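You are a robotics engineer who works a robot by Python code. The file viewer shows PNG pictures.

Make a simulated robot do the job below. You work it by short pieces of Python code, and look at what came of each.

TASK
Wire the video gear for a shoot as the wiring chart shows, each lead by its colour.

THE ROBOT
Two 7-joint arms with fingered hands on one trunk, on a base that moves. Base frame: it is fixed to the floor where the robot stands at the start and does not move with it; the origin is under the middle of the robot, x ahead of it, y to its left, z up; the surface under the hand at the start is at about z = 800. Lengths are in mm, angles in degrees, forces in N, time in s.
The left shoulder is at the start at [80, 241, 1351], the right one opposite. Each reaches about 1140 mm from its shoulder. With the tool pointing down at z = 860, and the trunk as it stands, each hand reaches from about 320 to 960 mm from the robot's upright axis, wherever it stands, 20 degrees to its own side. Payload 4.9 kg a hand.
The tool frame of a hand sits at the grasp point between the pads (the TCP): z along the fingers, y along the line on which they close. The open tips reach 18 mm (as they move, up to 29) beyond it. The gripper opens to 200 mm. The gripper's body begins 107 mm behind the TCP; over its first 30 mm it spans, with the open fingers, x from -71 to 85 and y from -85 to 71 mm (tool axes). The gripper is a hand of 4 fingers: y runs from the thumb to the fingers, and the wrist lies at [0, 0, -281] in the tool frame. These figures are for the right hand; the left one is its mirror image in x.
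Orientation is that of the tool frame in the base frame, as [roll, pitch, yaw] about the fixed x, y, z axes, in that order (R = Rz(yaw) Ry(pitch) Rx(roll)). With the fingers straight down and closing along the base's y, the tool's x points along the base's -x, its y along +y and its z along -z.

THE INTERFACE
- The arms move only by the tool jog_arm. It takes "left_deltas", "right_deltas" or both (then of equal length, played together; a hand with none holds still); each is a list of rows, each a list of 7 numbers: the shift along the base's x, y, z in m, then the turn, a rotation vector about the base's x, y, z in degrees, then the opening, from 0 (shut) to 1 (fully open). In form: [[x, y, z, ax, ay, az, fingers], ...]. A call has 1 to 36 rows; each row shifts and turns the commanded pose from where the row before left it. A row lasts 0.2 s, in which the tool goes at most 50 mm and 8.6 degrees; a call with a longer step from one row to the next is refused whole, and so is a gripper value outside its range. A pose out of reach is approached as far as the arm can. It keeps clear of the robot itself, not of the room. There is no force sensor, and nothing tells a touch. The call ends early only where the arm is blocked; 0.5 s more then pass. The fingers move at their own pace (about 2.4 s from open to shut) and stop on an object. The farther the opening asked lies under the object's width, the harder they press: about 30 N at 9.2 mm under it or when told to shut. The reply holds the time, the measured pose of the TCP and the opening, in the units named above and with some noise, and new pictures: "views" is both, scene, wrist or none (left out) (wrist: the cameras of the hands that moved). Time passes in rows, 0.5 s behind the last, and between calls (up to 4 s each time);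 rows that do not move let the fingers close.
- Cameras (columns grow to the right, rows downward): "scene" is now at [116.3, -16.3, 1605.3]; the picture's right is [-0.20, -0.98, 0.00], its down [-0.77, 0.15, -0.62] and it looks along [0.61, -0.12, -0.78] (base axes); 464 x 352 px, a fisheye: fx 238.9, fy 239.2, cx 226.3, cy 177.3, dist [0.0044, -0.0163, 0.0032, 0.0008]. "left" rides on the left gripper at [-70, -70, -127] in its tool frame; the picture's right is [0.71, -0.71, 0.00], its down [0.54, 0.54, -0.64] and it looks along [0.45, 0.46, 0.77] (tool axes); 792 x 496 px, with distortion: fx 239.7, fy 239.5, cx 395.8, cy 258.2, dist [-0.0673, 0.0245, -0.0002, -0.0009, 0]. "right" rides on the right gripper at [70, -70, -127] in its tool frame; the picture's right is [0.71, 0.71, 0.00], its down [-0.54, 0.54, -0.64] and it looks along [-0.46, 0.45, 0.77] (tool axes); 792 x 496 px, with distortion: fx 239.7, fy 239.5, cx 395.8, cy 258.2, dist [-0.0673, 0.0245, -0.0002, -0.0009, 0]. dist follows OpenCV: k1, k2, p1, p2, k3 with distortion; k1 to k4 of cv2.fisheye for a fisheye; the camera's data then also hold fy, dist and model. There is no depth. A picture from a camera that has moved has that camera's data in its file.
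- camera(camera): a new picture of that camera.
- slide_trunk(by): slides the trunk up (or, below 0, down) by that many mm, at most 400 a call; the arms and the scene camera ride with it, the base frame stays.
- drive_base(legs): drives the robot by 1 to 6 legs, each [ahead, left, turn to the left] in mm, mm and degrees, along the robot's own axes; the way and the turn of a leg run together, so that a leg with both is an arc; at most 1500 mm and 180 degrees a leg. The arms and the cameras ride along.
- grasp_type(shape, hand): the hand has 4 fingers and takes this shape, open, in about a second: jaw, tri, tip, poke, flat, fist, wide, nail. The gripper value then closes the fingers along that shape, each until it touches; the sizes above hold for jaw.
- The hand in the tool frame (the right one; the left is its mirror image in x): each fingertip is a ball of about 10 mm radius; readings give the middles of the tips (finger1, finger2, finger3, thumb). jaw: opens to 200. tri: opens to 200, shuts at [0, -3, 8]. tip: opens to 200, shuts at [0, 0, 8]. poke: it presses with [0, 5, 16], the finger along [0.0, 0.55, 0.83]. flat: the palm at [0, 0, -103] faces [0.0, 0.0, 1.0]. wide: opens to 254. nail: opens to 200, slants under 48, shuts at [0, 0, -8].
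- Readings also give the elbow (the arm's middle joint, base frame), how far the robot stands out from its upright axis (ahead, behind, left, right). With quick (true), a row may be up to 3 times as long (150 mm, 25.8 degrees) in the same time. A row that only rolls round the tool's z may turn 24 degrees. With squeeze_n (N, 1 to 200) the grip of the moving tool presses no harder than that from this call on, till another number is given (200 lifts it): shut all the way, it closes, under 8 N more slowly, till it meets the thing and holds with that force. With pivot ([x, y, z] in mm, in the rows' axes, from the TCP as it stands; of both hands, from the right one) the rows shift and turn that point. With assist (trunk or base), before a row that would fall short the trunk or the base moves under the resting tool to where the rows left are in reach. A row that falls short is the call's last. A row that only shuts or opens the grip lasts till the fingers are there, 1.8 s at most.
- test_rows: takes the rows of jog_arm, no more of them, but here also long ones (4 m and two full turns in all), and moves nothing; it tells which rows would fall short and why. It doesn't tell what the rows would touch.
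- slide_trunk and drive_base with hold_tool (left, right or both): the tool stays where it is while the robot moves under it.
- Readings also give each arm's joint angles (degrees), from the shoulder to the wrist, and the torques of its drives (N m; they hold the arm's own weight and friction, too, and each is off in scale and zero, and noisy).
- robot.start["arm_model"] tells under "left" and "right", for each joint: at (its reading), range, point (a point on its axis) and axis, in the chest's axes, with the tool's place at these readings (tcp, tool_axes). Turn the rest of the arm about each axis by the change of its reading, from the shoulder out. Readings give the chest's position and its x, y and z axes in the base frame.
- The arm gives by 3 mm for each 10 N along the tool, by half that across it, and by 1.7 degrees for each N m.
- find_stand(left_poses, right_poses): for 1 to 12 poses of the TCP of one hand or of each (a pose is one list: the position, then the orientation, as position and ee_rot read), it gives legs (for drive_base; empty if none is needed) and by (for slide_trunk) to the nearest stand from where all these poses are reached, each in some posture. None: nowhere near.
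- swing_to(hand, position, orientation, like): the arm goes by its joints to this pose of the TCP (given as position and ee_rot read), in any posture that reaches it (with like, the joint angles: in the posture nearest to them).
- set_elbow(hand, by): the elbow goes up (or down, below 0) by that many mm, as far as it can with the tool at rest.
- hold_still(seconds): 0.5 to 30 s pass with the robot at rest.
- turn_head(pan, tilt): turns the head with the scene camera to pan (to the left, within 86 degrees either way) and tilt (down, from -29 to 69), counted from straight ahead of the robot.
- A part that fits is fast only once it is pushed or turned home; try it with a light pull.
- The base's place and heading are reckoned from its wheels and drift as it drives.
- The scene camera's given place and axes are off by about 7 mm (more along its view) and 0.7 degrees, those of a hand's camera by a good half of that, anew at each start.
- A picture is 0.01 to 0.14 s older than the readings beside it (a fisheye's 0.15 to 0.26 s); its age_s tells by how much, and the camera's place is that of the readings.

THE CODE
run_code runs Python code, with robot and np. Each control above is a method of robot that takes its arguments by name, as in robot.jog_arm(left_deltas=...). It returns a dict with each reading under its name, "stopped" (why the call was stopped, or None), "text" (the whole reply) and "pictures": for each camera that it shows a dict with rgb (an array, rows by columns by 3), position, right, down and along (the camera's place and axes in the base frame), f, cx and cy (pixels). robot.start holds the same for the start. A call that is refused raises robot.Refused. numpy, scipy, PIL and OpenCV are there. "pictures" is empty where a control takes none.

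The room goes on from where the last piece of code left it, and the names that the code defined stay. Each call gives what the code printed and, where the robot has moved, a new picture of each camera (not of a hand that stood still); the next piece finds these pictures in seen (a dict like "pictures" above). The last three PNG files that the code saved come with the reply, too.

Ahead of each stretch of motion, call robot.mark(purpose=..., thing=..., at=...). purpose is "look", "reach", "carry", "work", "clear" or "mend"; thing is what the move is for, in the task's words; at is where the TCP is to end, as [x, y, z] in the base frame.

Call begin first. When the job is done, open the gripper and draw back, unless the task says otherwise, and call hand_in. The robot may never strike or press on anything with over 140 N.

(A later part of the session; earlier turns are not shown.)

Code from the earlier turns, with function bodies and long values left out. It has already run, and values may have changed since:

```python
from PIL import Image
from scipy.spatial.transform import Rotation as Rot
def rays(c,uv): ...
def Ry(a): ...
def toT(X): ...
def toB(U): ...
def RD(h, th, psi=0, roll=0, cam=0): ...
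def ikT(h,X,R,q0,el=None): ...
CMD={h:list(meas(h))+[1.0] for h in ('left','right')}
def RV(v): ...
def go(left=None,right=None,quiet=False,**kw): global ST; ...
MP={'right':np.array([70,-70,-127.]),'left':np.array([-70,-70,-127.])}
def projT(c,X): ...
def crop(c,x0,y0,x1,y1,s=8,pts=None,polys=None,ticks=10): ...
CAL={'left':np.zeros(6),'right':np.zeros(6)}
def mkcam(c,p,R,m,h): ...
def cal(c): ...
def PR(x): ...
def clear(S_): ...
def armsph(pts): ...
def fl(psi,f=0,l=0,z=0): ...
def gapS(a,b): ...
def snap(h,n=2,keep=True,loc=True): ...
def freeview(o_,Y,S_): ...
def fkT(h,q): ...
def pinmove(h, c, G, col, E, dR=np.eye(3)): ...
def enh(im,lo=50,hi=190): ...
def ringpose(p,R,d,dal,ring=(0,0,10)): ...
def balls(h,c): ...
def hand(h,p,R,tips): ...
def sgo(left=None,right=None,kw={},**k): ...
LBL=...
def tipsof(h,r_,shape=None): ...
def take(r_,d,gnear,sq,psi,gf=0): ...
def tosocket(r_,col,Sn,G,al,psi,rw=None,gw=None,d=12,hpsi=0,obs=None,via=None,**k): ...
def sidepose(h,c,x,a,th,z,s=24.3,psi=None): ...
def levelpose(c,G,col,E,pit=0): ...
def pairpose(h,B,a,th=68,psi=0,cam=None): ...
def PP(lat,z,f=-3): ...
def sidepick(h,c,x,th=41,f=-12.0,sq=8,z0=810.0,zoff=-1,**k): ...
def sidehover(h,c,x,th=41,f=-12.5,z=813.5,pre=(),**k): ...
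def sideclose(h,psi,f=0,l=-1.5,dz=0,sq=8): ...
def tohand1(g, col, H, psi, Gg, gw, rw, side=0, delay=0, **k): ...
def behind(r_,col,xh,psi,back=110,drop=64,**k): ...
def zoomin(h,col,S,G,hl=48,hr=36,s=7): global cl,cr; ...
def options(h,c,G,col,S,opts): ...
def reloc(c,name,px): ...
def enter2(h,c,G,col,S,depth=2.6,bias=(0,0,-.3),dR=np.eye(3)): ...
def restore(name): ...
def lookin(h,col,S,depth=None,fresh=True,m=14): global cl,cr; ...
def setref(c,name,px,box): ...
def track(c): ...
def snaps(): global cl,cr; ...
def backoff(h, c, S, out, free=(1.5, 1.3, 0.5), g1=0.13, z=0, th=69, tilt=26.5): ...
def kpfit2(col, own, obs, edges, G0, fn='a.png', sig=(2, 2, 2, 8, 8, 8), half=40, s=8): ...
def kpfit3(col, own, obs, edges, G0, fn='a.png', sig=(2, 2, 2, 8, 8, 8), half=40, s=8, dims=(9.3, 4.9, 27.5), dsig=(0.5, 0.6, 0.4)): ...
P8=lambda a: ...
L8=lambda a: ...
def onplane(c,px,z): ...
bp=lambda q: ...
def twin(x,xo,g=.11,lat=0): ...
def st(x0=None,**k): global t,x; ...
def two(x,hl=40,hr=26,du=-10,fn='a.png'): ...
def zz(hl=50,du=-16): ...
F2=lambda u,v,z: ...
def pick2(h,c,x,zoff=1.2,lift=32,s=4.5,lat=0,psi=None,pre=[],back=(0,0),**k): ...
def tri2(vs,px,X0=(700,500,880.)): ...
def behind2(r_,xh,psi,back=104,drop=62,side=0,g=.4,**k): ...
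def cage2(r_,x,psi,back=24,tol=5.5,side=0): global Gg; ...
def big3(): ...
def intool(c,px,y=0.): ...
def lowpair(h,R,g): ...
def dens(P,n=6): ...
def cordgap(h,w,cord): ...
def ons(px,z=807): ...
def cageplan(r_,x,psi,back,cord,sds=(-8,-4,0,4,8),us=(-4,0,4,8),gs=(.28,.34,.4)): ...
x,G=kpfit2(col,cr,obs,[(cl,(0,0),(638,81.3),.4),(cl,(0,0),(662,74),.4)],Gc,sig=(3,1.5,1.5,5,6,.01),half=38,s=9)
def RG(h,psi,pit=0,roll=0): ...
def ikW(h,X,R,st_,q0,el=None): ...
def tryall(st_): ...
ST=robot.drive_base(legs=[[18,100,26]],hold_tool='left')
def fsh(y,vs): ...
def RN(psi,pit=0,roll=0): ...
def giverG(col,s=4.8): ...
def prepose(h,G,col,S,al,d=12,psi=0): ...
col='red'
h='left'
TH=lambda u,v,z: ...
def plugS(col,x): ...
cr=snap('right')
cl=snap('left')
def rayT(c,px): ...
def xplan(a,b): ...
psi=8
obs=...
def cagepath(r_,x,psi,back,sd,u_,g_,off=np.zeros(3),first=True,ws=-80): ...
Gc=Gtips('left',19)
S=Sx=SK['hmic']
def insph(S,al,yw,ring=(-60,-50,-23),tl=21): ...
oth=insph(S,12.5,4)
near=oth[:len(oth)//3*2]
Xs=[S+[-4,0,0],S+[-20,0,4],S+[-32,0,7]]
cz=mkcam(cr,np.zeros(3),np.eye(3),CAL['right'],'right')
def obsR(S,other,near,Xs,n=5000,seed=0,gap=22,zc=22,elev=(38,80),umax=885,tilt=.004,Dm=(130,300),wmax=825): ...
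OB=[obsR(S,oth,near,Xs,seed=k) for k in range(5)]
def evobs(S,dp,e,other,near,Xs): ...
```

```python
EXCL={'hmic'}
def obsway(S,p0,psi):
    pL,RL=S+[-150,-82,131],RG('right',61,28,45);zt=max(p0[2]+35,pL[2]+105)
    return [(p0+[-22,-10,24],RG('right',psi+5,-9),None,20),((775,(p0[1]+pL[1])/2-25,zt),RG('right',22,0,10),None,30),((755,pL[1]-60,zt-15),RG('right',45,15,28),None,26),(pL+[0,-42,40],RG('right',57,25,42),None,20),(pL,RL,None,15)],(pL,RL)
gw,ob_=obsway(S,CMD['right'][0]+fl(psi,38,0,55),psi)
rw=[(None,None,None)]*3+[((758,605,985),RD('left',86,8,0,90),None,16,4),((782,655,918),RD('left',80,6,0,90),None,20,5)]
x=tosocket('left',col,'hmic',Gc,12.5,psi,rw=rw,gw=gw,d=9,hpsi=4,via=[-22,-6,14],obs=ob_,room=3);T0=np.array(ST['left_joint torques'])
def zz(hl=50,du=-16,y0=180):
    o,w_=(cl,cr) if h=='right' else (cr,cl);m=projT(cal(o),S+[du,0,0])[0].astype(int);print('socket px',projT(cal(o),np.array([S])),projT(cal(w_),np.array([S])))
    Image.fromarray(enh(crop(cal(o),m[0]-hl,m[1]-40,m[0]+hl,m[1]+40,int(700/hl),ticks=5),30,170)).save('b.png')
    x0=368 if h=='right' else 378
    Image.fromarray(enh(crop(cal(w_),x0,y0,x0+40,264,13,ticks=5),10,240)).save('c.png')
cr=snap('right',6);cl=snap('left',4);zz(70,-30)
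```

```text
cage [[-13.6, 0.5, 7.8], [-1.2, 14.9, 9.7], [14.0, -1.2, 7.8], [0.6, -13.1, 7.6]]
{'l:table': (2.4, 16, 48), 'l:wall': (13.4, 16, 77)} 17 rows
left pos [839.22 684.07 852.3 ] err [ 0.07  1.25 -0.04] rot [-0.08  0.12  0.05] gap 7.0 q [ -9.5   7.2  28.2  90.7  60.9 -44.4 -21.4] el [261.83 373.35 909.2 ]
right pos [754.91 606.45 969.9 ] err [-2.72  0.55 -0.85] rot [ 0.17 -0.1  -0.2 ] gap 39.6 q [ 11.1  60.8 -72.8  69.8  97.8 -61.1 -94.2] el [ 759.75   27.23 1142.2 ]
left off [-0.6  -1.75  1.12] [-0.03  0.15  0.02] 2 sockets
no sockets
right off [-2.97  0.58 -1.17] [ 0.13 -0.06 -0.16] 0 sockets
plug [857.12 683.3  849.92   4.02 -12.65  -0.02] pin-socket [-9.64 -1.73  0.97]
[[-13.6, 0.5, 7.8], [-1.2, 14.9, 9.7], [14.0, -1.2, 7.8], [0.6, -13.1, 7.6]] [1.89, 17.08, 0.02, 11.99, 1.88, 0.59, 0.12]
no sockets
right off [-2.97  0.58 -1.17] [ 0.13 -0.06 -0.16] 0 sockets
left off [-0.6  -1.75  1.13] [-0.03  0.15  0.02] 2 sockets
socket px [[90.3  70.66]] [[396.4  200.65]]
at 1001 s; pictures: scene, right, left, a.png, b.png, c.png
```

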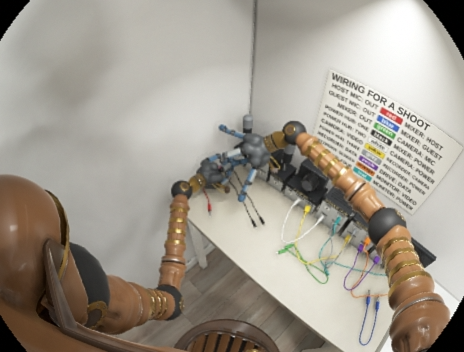

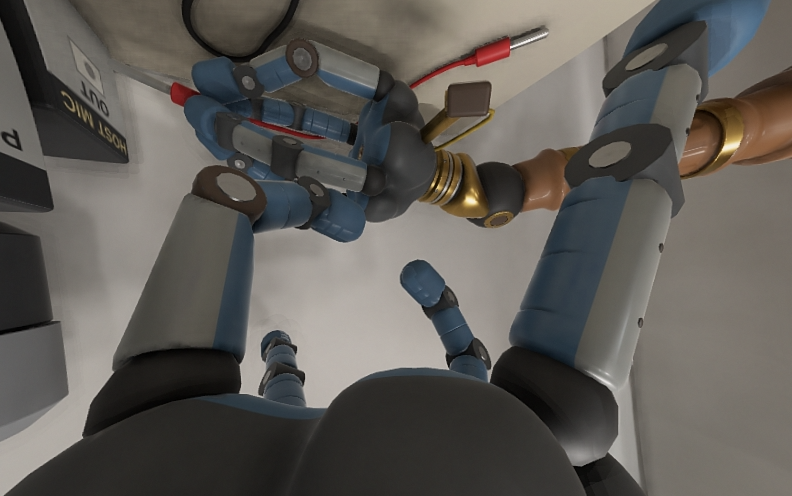

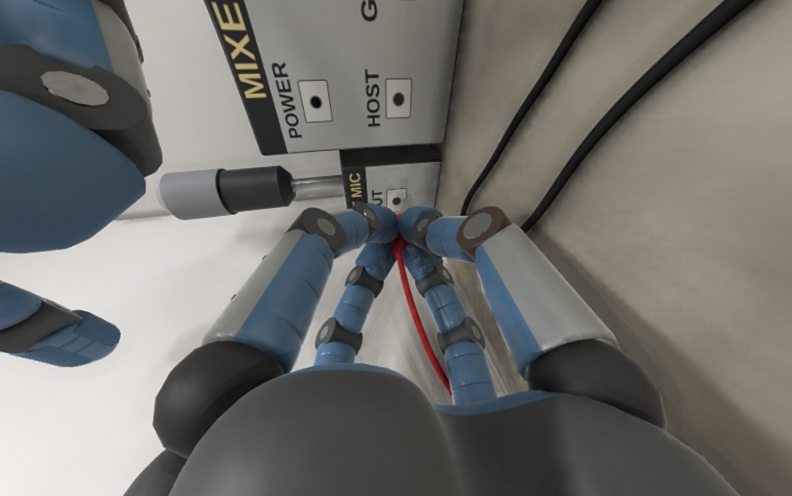

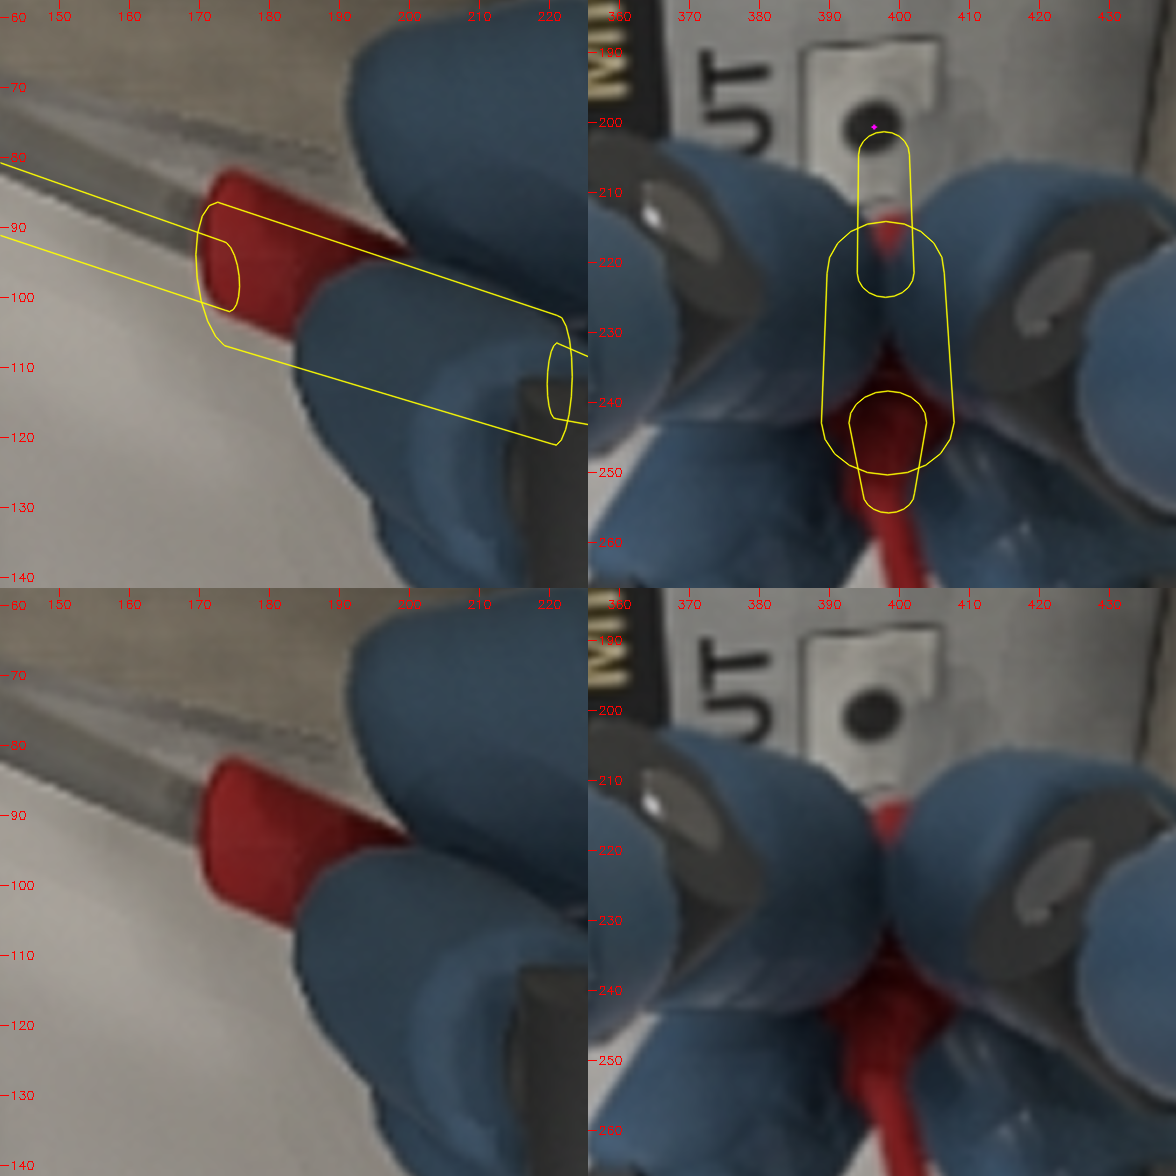

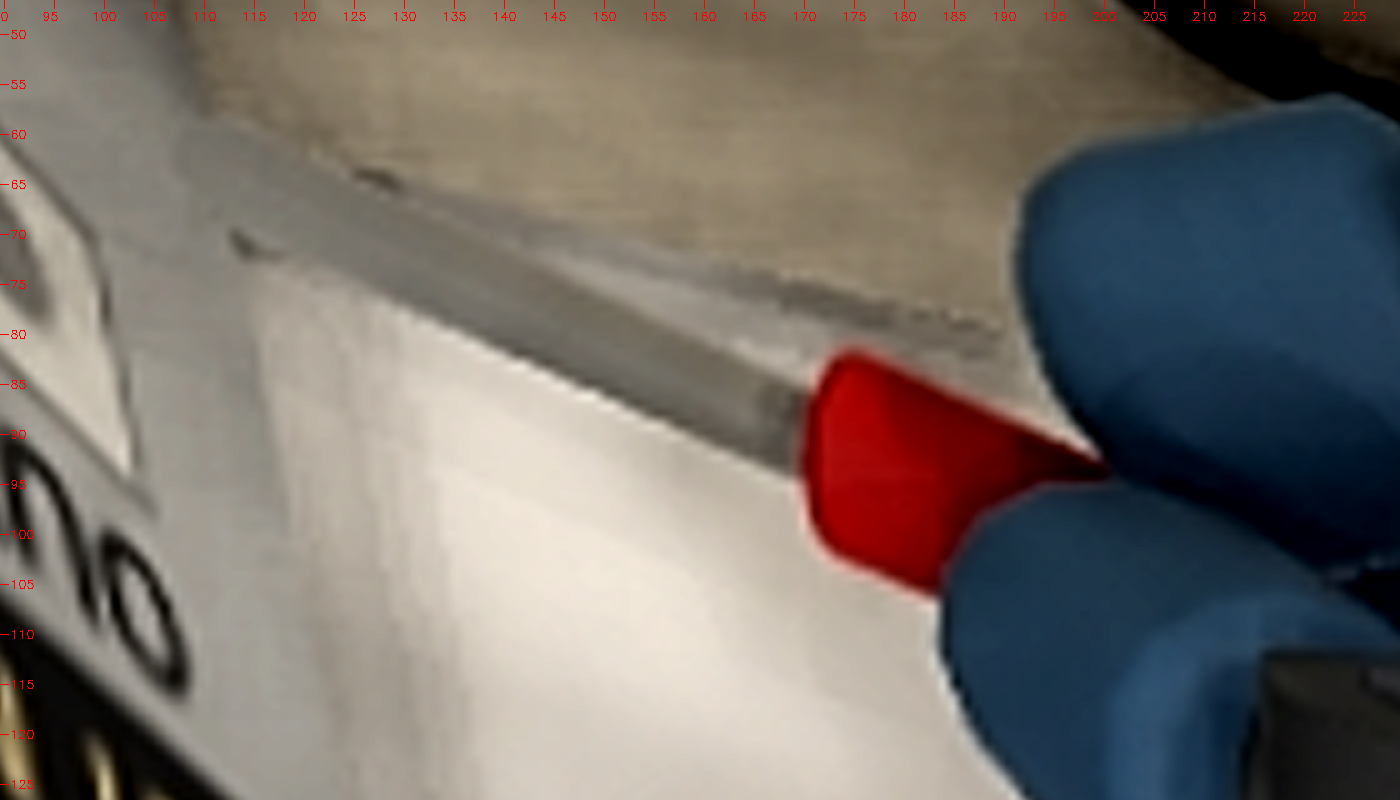

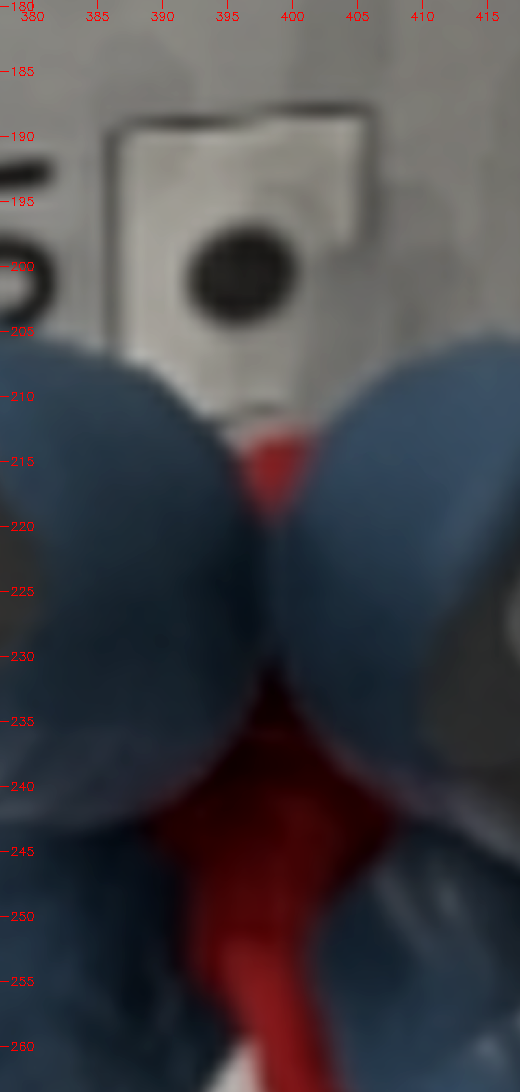

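```python
cr=snap('right',10);cl=snap('left',10)
Image.fromarray(enh(crop(cal(cr),72,45,142,95,20,ticks=5),85,135)).save('b.png')
Image.fromarray(enh(crop(cal(cl),385,184,421,222,28,ticks=5),95,165)).save('c.png')
```

```text
no sockets
right off [-2.97  0.58 -1.17] [ 0.13 -0.06 -0.16] 0 sockets
left off [-0.61 -1.76  1.13] [-0.03  0.15  0.02] 2 sockets
at 1001 s; pictures: b.png, c.png
```

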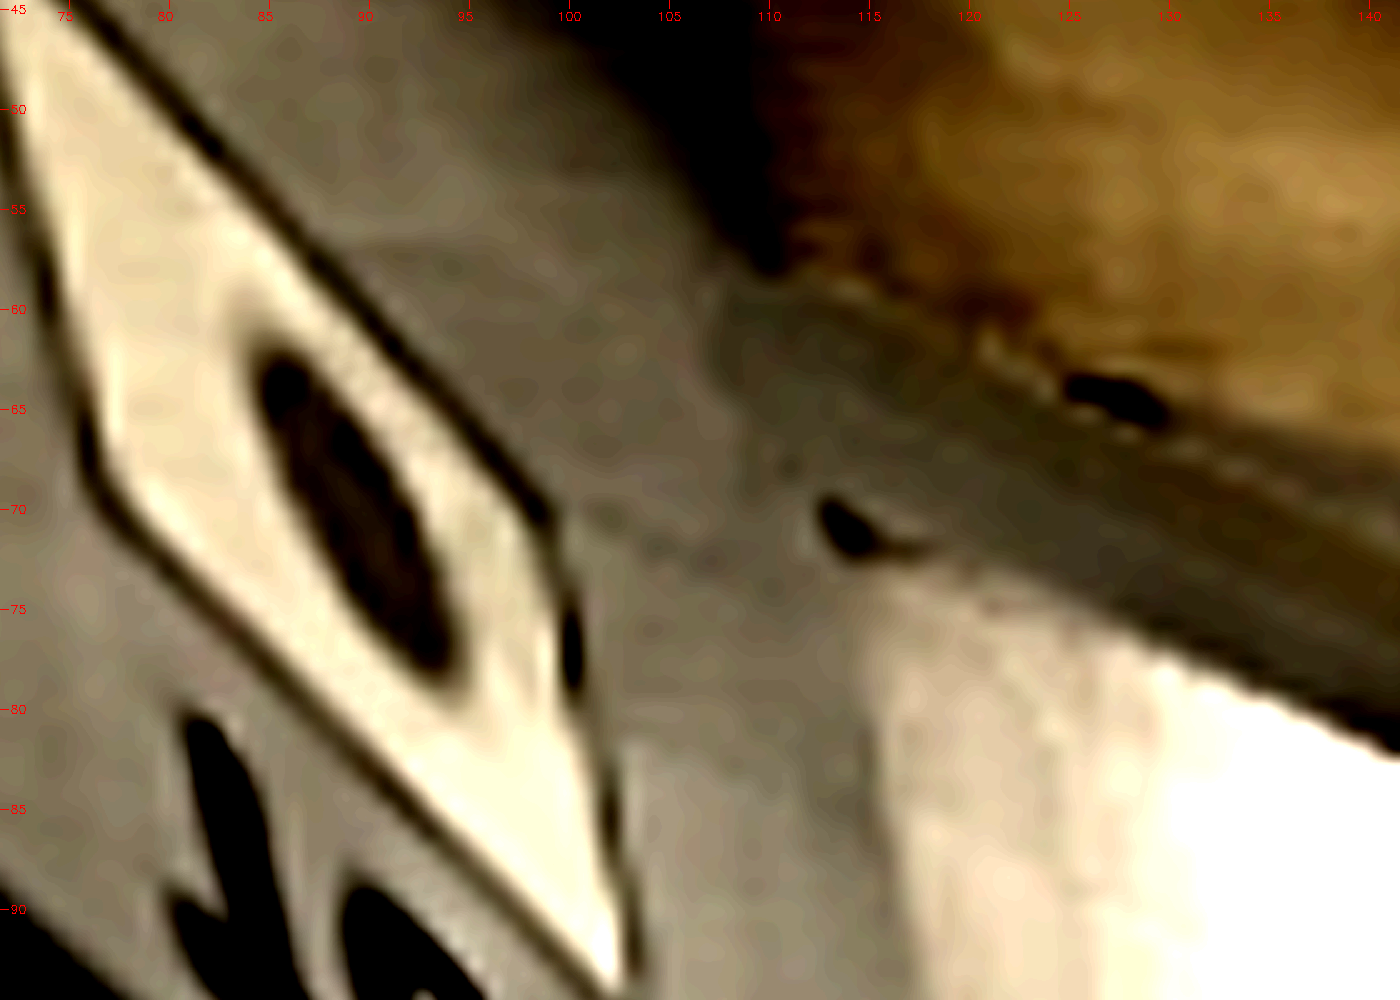

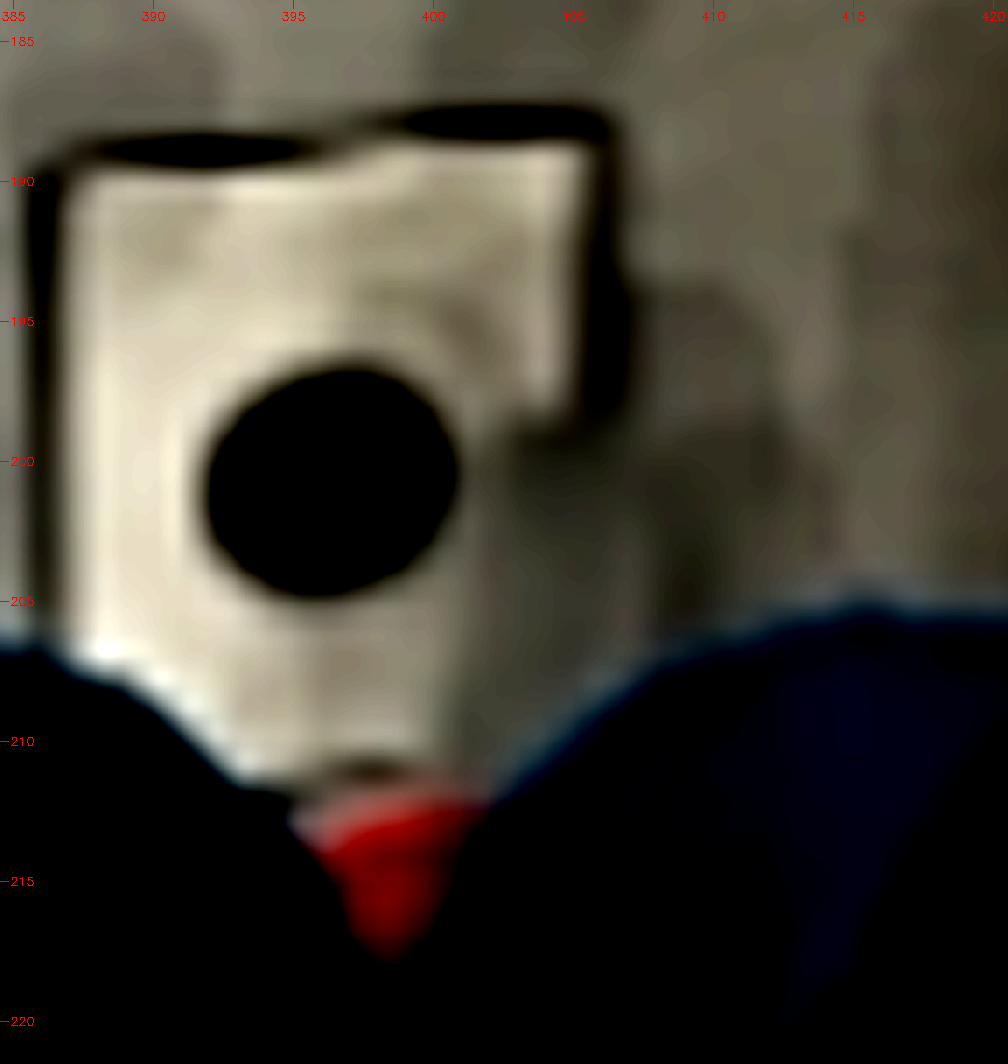

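```python
reloc(cr,'hmic',(89.5,70.2));setref(cr,'hmic',(89.5,70.2),(66,86,112,125));reloc(cl,'hmic',(396.3,200.8))
obs=[(cr,0,(174,91.7),.6),(cr,28,(107.3,62),np.array([1.5,.8])),(cl,24.9,(405.2,202),np.array([.5,.6])),(cl,-39,(396.7,254),np.array([.5,.9])),(cl,-28,(398,243.5),.9)]
x,G=kpfit2(col,cl,obs,[(cr,(0,0),(130,71.8),.4),(cr,(0,0),(160,85.3),.4),(cr,(0,0),(183,95.7),.5),(cl,(0,0),(403.8,209),.6)],Gc,sig=(3,2,2,6,8,.01),half=48,s=7)
print(G[0],G[1][:,0],(balls('left',cl)-x[:3])@PR(x));options(h,cl,G,col,S,[(0,0,0),(0,0,-2),(0,0,-3),(0,0,-4),(0,0,-5)])
```

```text
Traceback (most recent call last):
  File "code549", line 1, in <module>
    reloc(cr,'hmic',(89.5,70.2));setref(cr,'hmic',(89.5,70.2),(66,86,112,125));reloc(cl,'hmic',(396.3,200.8))
    ~~~~~^^^^^^^^^^^^^^^^^^^^^^^
  File "code306", line 2, in reloc
    p0,R0_=c['tcp0'];h=c['h'];ob=[o for o in c['ob'] if o[0]!=name]+[(name,np.array(px,float))]*2
                                             ~^^^^^^
KeyError: 'ob'
at 1001 s; pictures: none, as the robot has not moved
```

```python
def fixo(name,po,pw=None,box=None):
    o,w_=(cl,cr) if h=='right' else (cr,cl)
    for c in (o,w_): c.setdefault('ob',[])
    reloc(o,name,po);a,b=int(po[0]),int(po[1]);setref(o,name,po,box or (a-23,b+16,a+23,b+55))
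    if pw is not None: reloc(w_,name,pw)
fixo('hmic',(89.5,70.2),(396.3,200.8))
obs=[(cr,0,(174,91.7),.6),(cr,28,(107.3,62),np.array([1.5,.8])),(cl,24.9,(405.2,202),np.array([.5,.6])),(cl,-39,(396.7,254),np.array([.5,.9])),(cl,-28,(398,243.5),.9)]
x,G=kpfit2(col,cl,obs,[(cr,(0,0),(130,71.8),.4),(cr,(0,0),(160,85.3),.4),(cr,(0,0),(183,95.7),.5),(cl,(0,0),(403.8,209),.6)],Gc,sig=(3,2,2,6,8,.01),half=48,s=7)
print(G[0],G[1][:,0],(balls('left',cl)-x[:3])@PR(x));options(h,cl,G,col,S,[(0,0,0),(0,0,-2),(0,0,-3),(0,0,-4),(0,0,-5)])
```

```text
off [-3.17  0.7  -1.1 ]
off [-0.4  -1.72  1.05]
res [-1.5 -1.1  2.4 -0.2 -1.1  0.5 -0.5  1.   0.2  0.3 -0.1  0.2  0.4 -0.3] 
plug [856.83 682.69 848.47  -1.45 -18.95  -0.05] pin-socket [-11.09  -6.22  -4.93] +- [0.27 0.49 0.32]
[ 0.81 -0.35 18.78] [ 0.01 -0.14  0.99] [[-11.2  -10.33   9.83]
 [-11.18   8.74  10.85]
 [-10.55   7.47 -11.32]
 [ -9.26 -10.34  -9.74]]
(0, 0, 0) table 11.6 48 [864.93 688.91 853.45  -1.44 -18.81   0.02]
(0, 0, -2) table 7.9 48 [864.48 688.91 852.05  -1.43 -16.81   0.07]
(0, 0, -3) table 6.1 48 [864.27 688.91 851.35  -1.42 -15.81   0.1 ]
(0, 0, -4) table 4.2 48 [864.08 688.91 850.64  -1.41 -14.81   0.12]
(0, 0, -5) table 2.4 48 [863.89 688.91 849.93  -1.41 -13.81   0.15]
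at 1001 s; pictures: a.png
```

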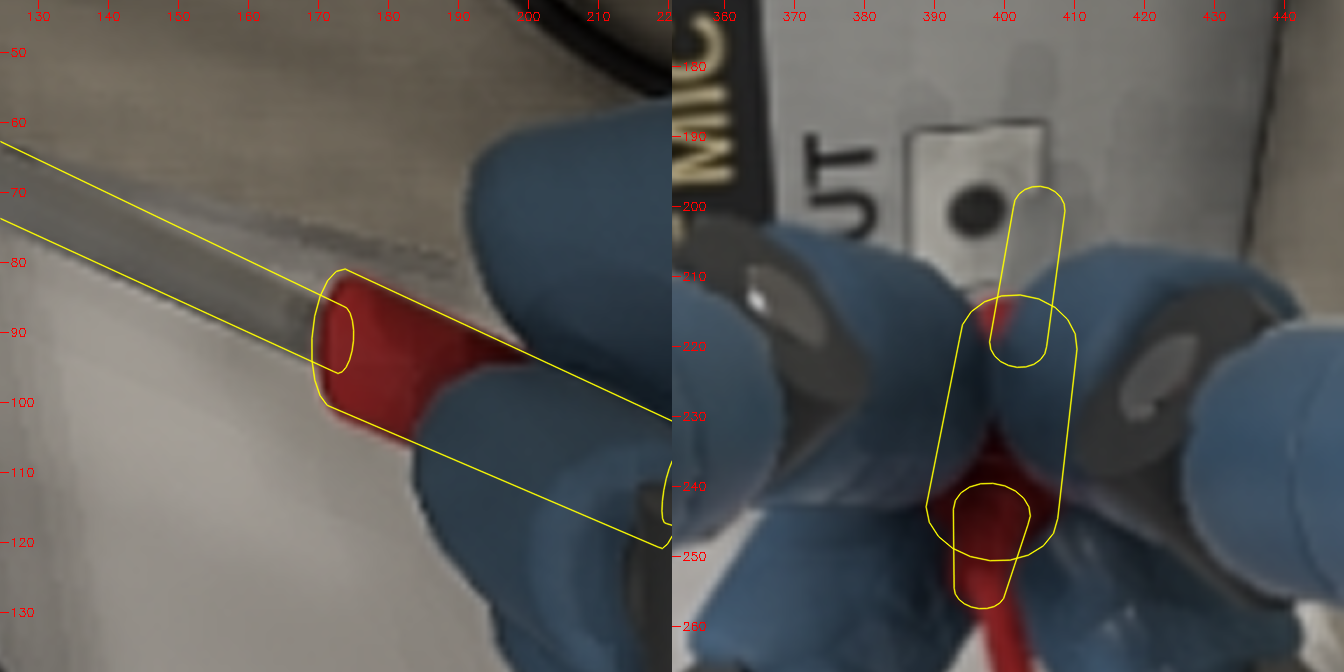

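```python
robot.mark(purpose='work',thing='red plug into '+LBL['hmic'],at=toB(CMD[h][0]+[38,5,-8]).tolist())
pa,Ra=pinmove(h,cl,G,col,S+[-2.5,0,.2],Ry(-4.7));sgo(left=[(pa,Ra,None,3.5,2.5)],room=2,kw=dict(quiet=True));st(hl=56,hr=26,du=-14)
```

```text
{'l:table': (-1.2, 2, 48), 'l:wall': (7.2, 2, 77)} 3 rows
left off [-0.56 -0.25 -0.04] [ 0.09  0.22 -0.04] 2 sockets
no sockets
right off [-2.7   0.86 -1.48] [ 0.07 -0.03 -0.18] 0 sockets
shift [1.4  0.85] off [-2.72  0.98 -1.3 ]
pin [-2.7  1.5 -1. ] ring [-53.6   1.6  12. ] tilt 8.0 F [ 1.   0.7 -0.9] r [13.6 14.9 14.1 13.1] table -1.0
at 1002 s; pictures: scene, left, a.png
```

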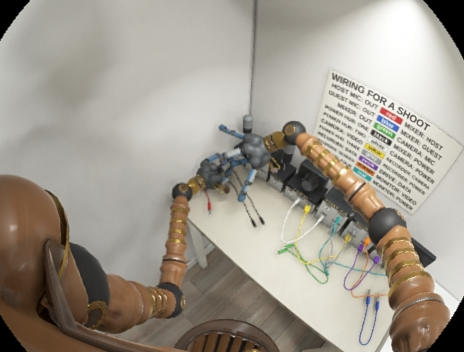

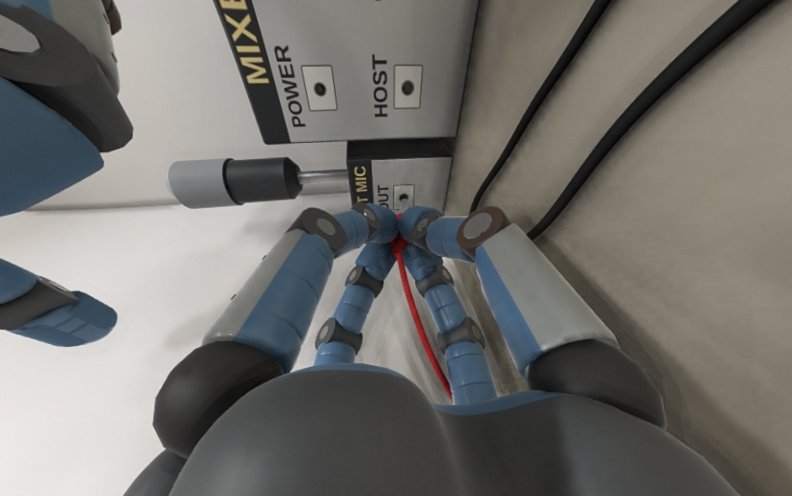

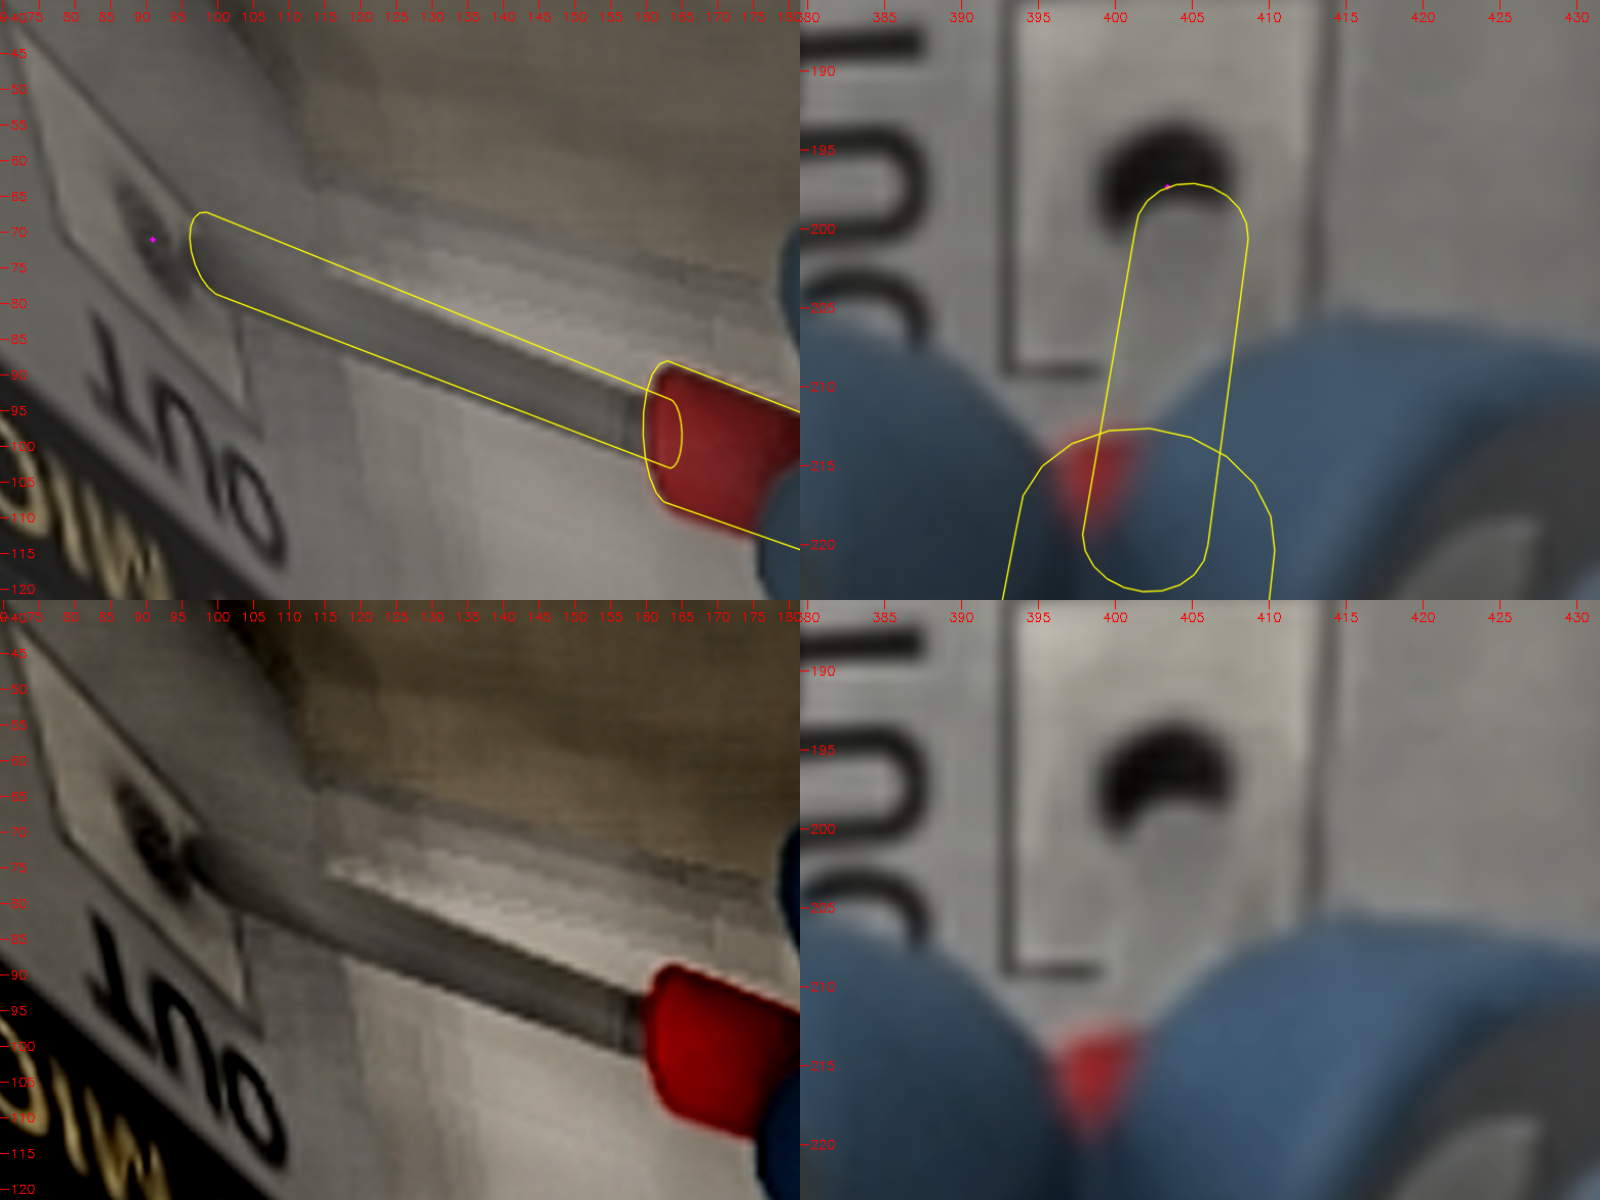

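```python
p,R,_=CMD[h]
go(left=[(p+[1,-1.7,1.2],R,None,2.4),(p+[6,-1.9,.9],R,None,1.8)],quiet=True);st(hl=56,hr=26,du=-14)
```

```text
left off [-0.59 -1.41 -0.28] [ 0.1   0.15 -0.03] 2 sockets
no sockets
right off [-2.7   0.86 -1.53] [ 0.07 -0.03 -0.18] 0 sockets
shift [1.25 0.83] off [-2.75  1.   -1.33]
pin [ 3.3 -1.6 -0.2] ring [-47.7  -1.4  12.6] tilt 8.0 F [ 0.3  0.9 -1.3] r [13.6 14.9 14.1 13.1] table -0.4
at 1004 s; pictures: scene, left, a.png
```

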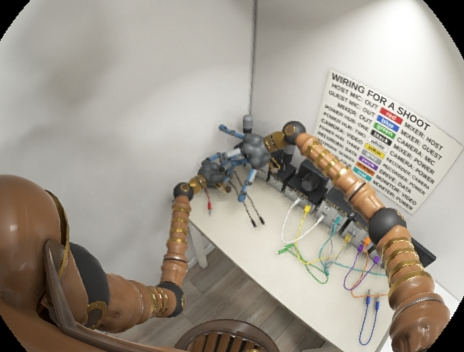

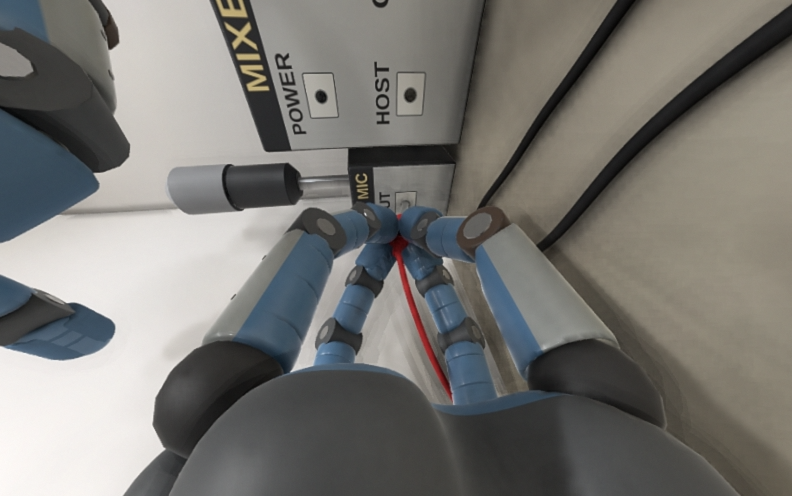

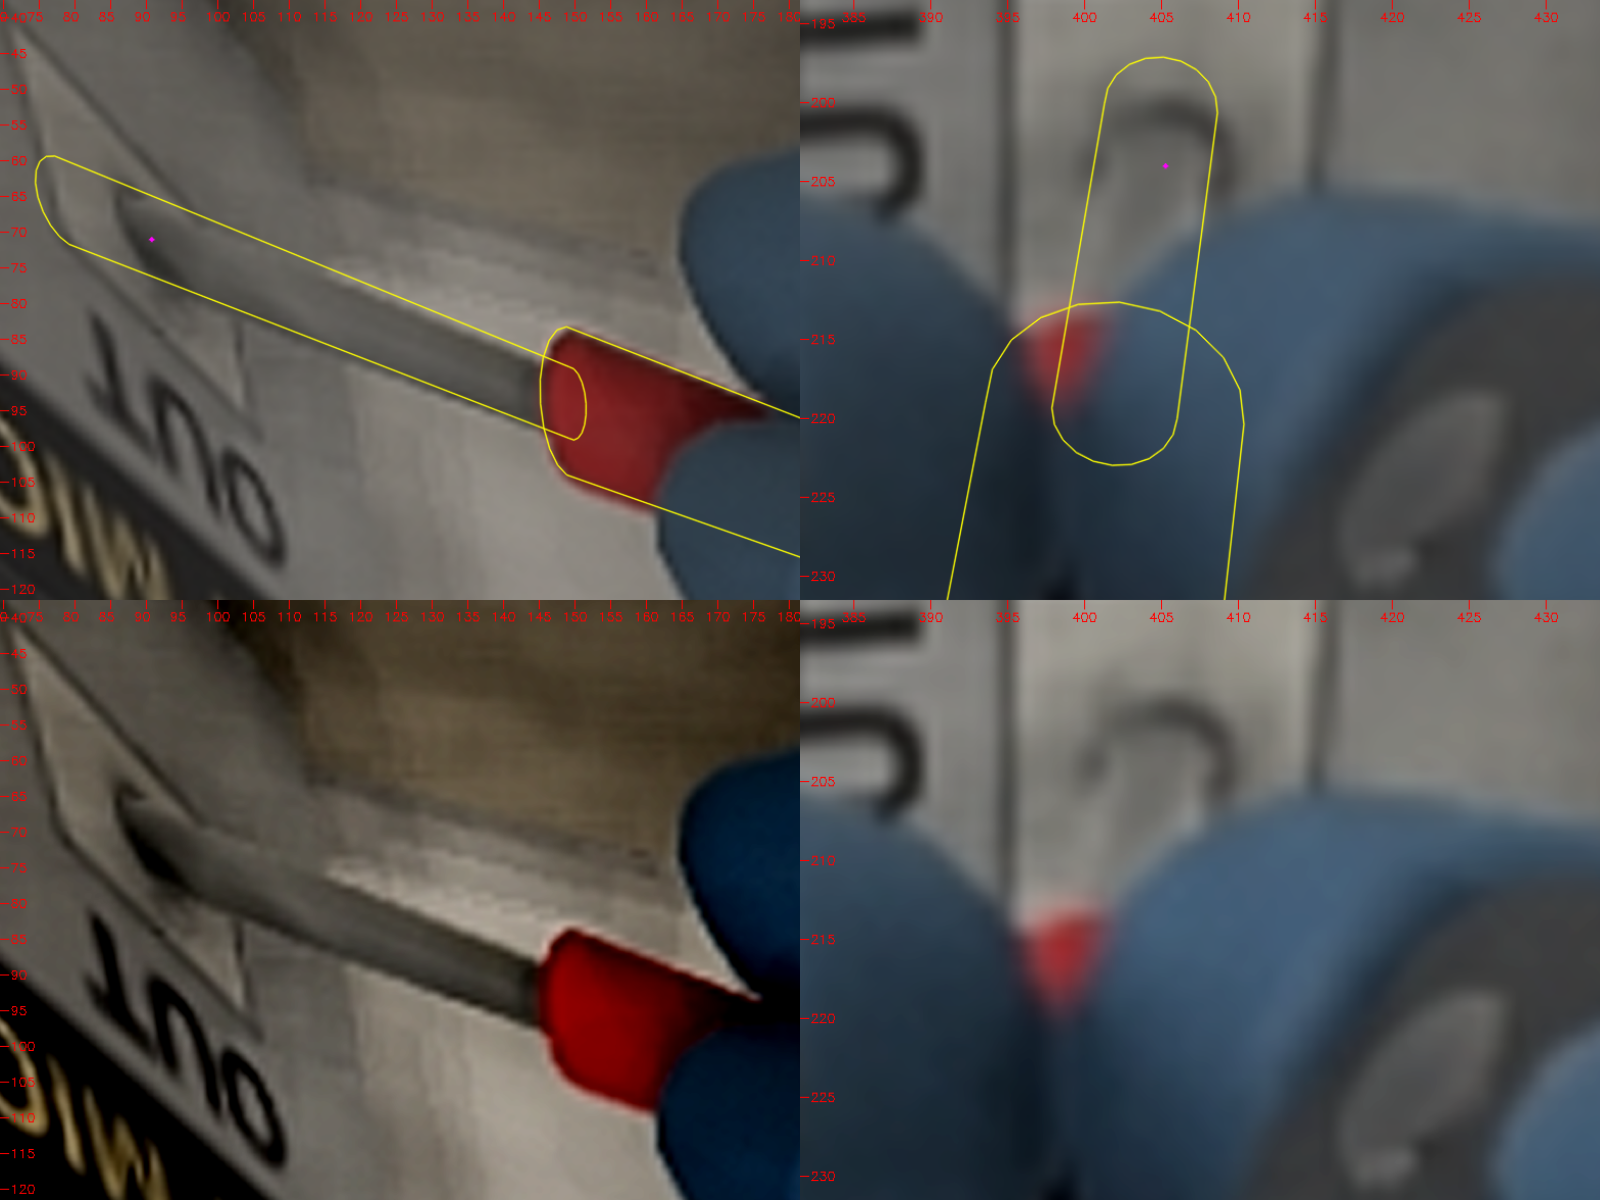

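```python
p,R,_=CMD[h];rg=(0,0,8.5)
w=[(*ringpose(p,R,[2,.3,-2],3,rg),None,3,3),(*ringpose(p,R,[4.5,.8,-12],12.5,rg),None,2.8,3)]
sgo(left=w,table=-5,room=0,plugs=-3,kw=dict(quiet=True));st(np.r_[S-[14+21,0,0],0,0,0],hl=56,hr=26,du=-14)
```

```text
{'l:table': (0.4, 3, 48), 'l:wall': (8.3, 4, 77)} 5 rows
left off [-0.91 -1.45  1.82] [ 0.11 -0.57  0.04] 2 sockets
no sockets
right off [-2.95  0.59 -1.36] [ 0.07 -0.04 -0.18] 0 sockets
shift [0.78 0.61] off [-3.    0.74 -1.15]
pin [  3.9  -0.7 -20.1] ring [-43.9  -0.4   2.4] tilt 19.7 F [-6.8 -2.6  4.4] r [13.  13.7 14.7 13.4] table 2.2
at 1005 s; pictures: scene, left, a.png
```

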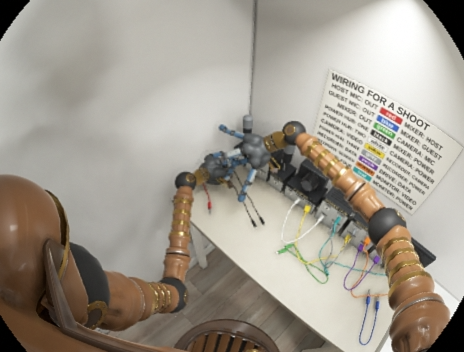

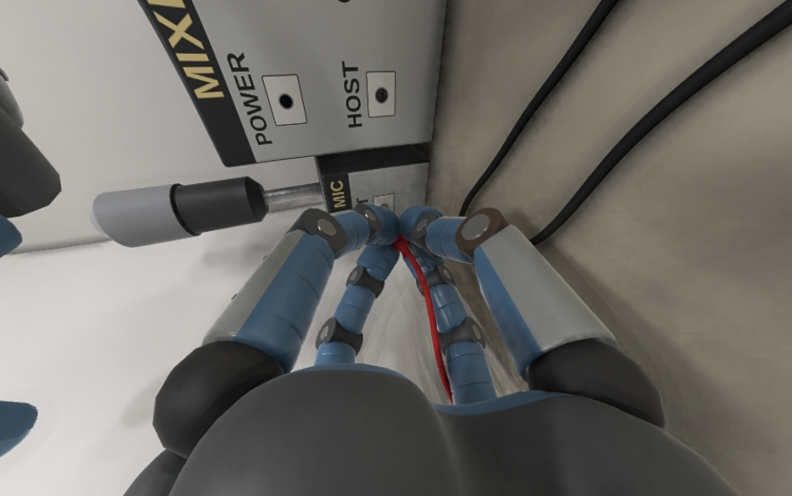

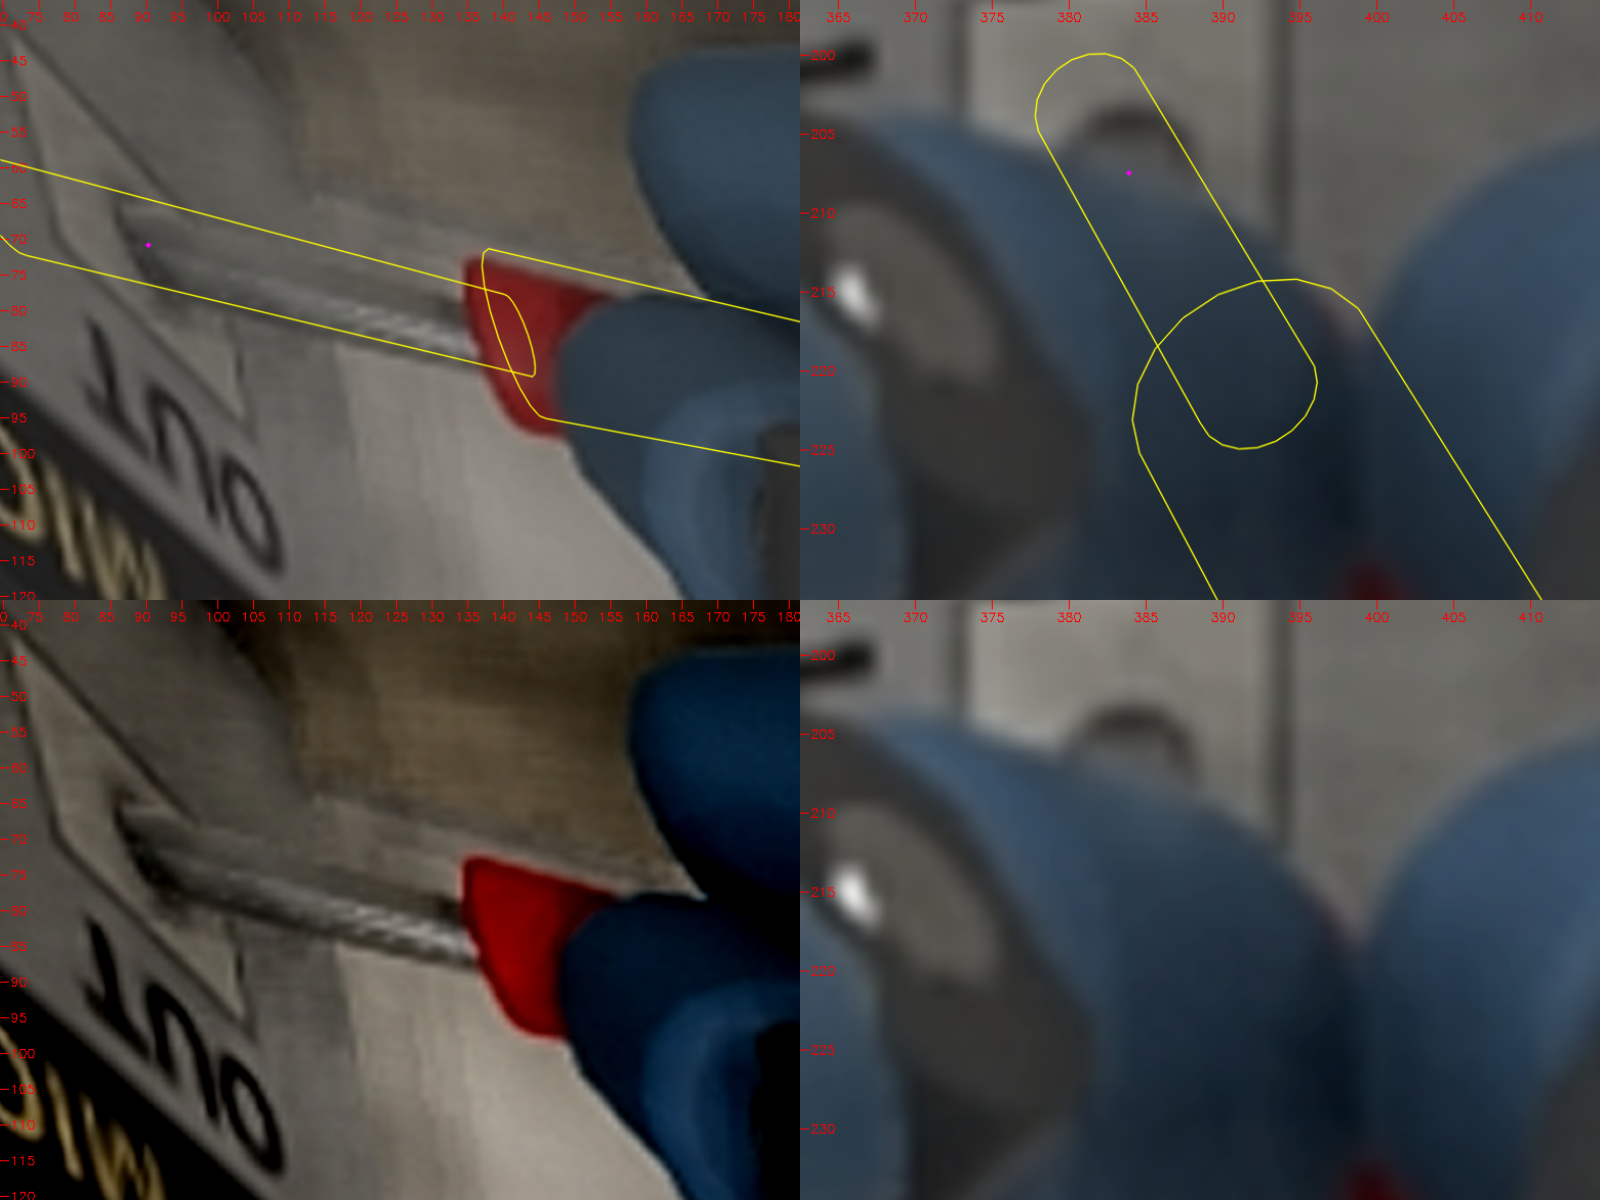

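```python
p,R,_=CMD[h]
w=[(*ringpose(p,R,[3,.1,-1.5],.7,rg),None,2,3),(*ringpose(p,R,[15,.2,-2.1],1,rg),None,2.5,3)]
go(left=w,quiet=True);st(np.r_[S-[14+6,0,0],0,0,0],hl=44,hr=26,du=-8)
```

```text
left off [-5.72 -1.19  2.34] [ 0.11 -0.52  0.1 ] 2 sockets
no sockets
right off [-2.9   1.79 -1.55] [ 0.04  0.02 -0.05] 0 sockets
shift [-1.91 -0.7 ] off [-3.06  1.91 -1.44]
pin [ 13.6  -0.2 -22.6] ring [-33.7   0.4  -0.1] tilt 20.7 F [-12.4  -2.5   3.5] r [11.4 13.7 16.7 13.9] table -0.8
at 1007 s; pictures: scene, left, a.png
```

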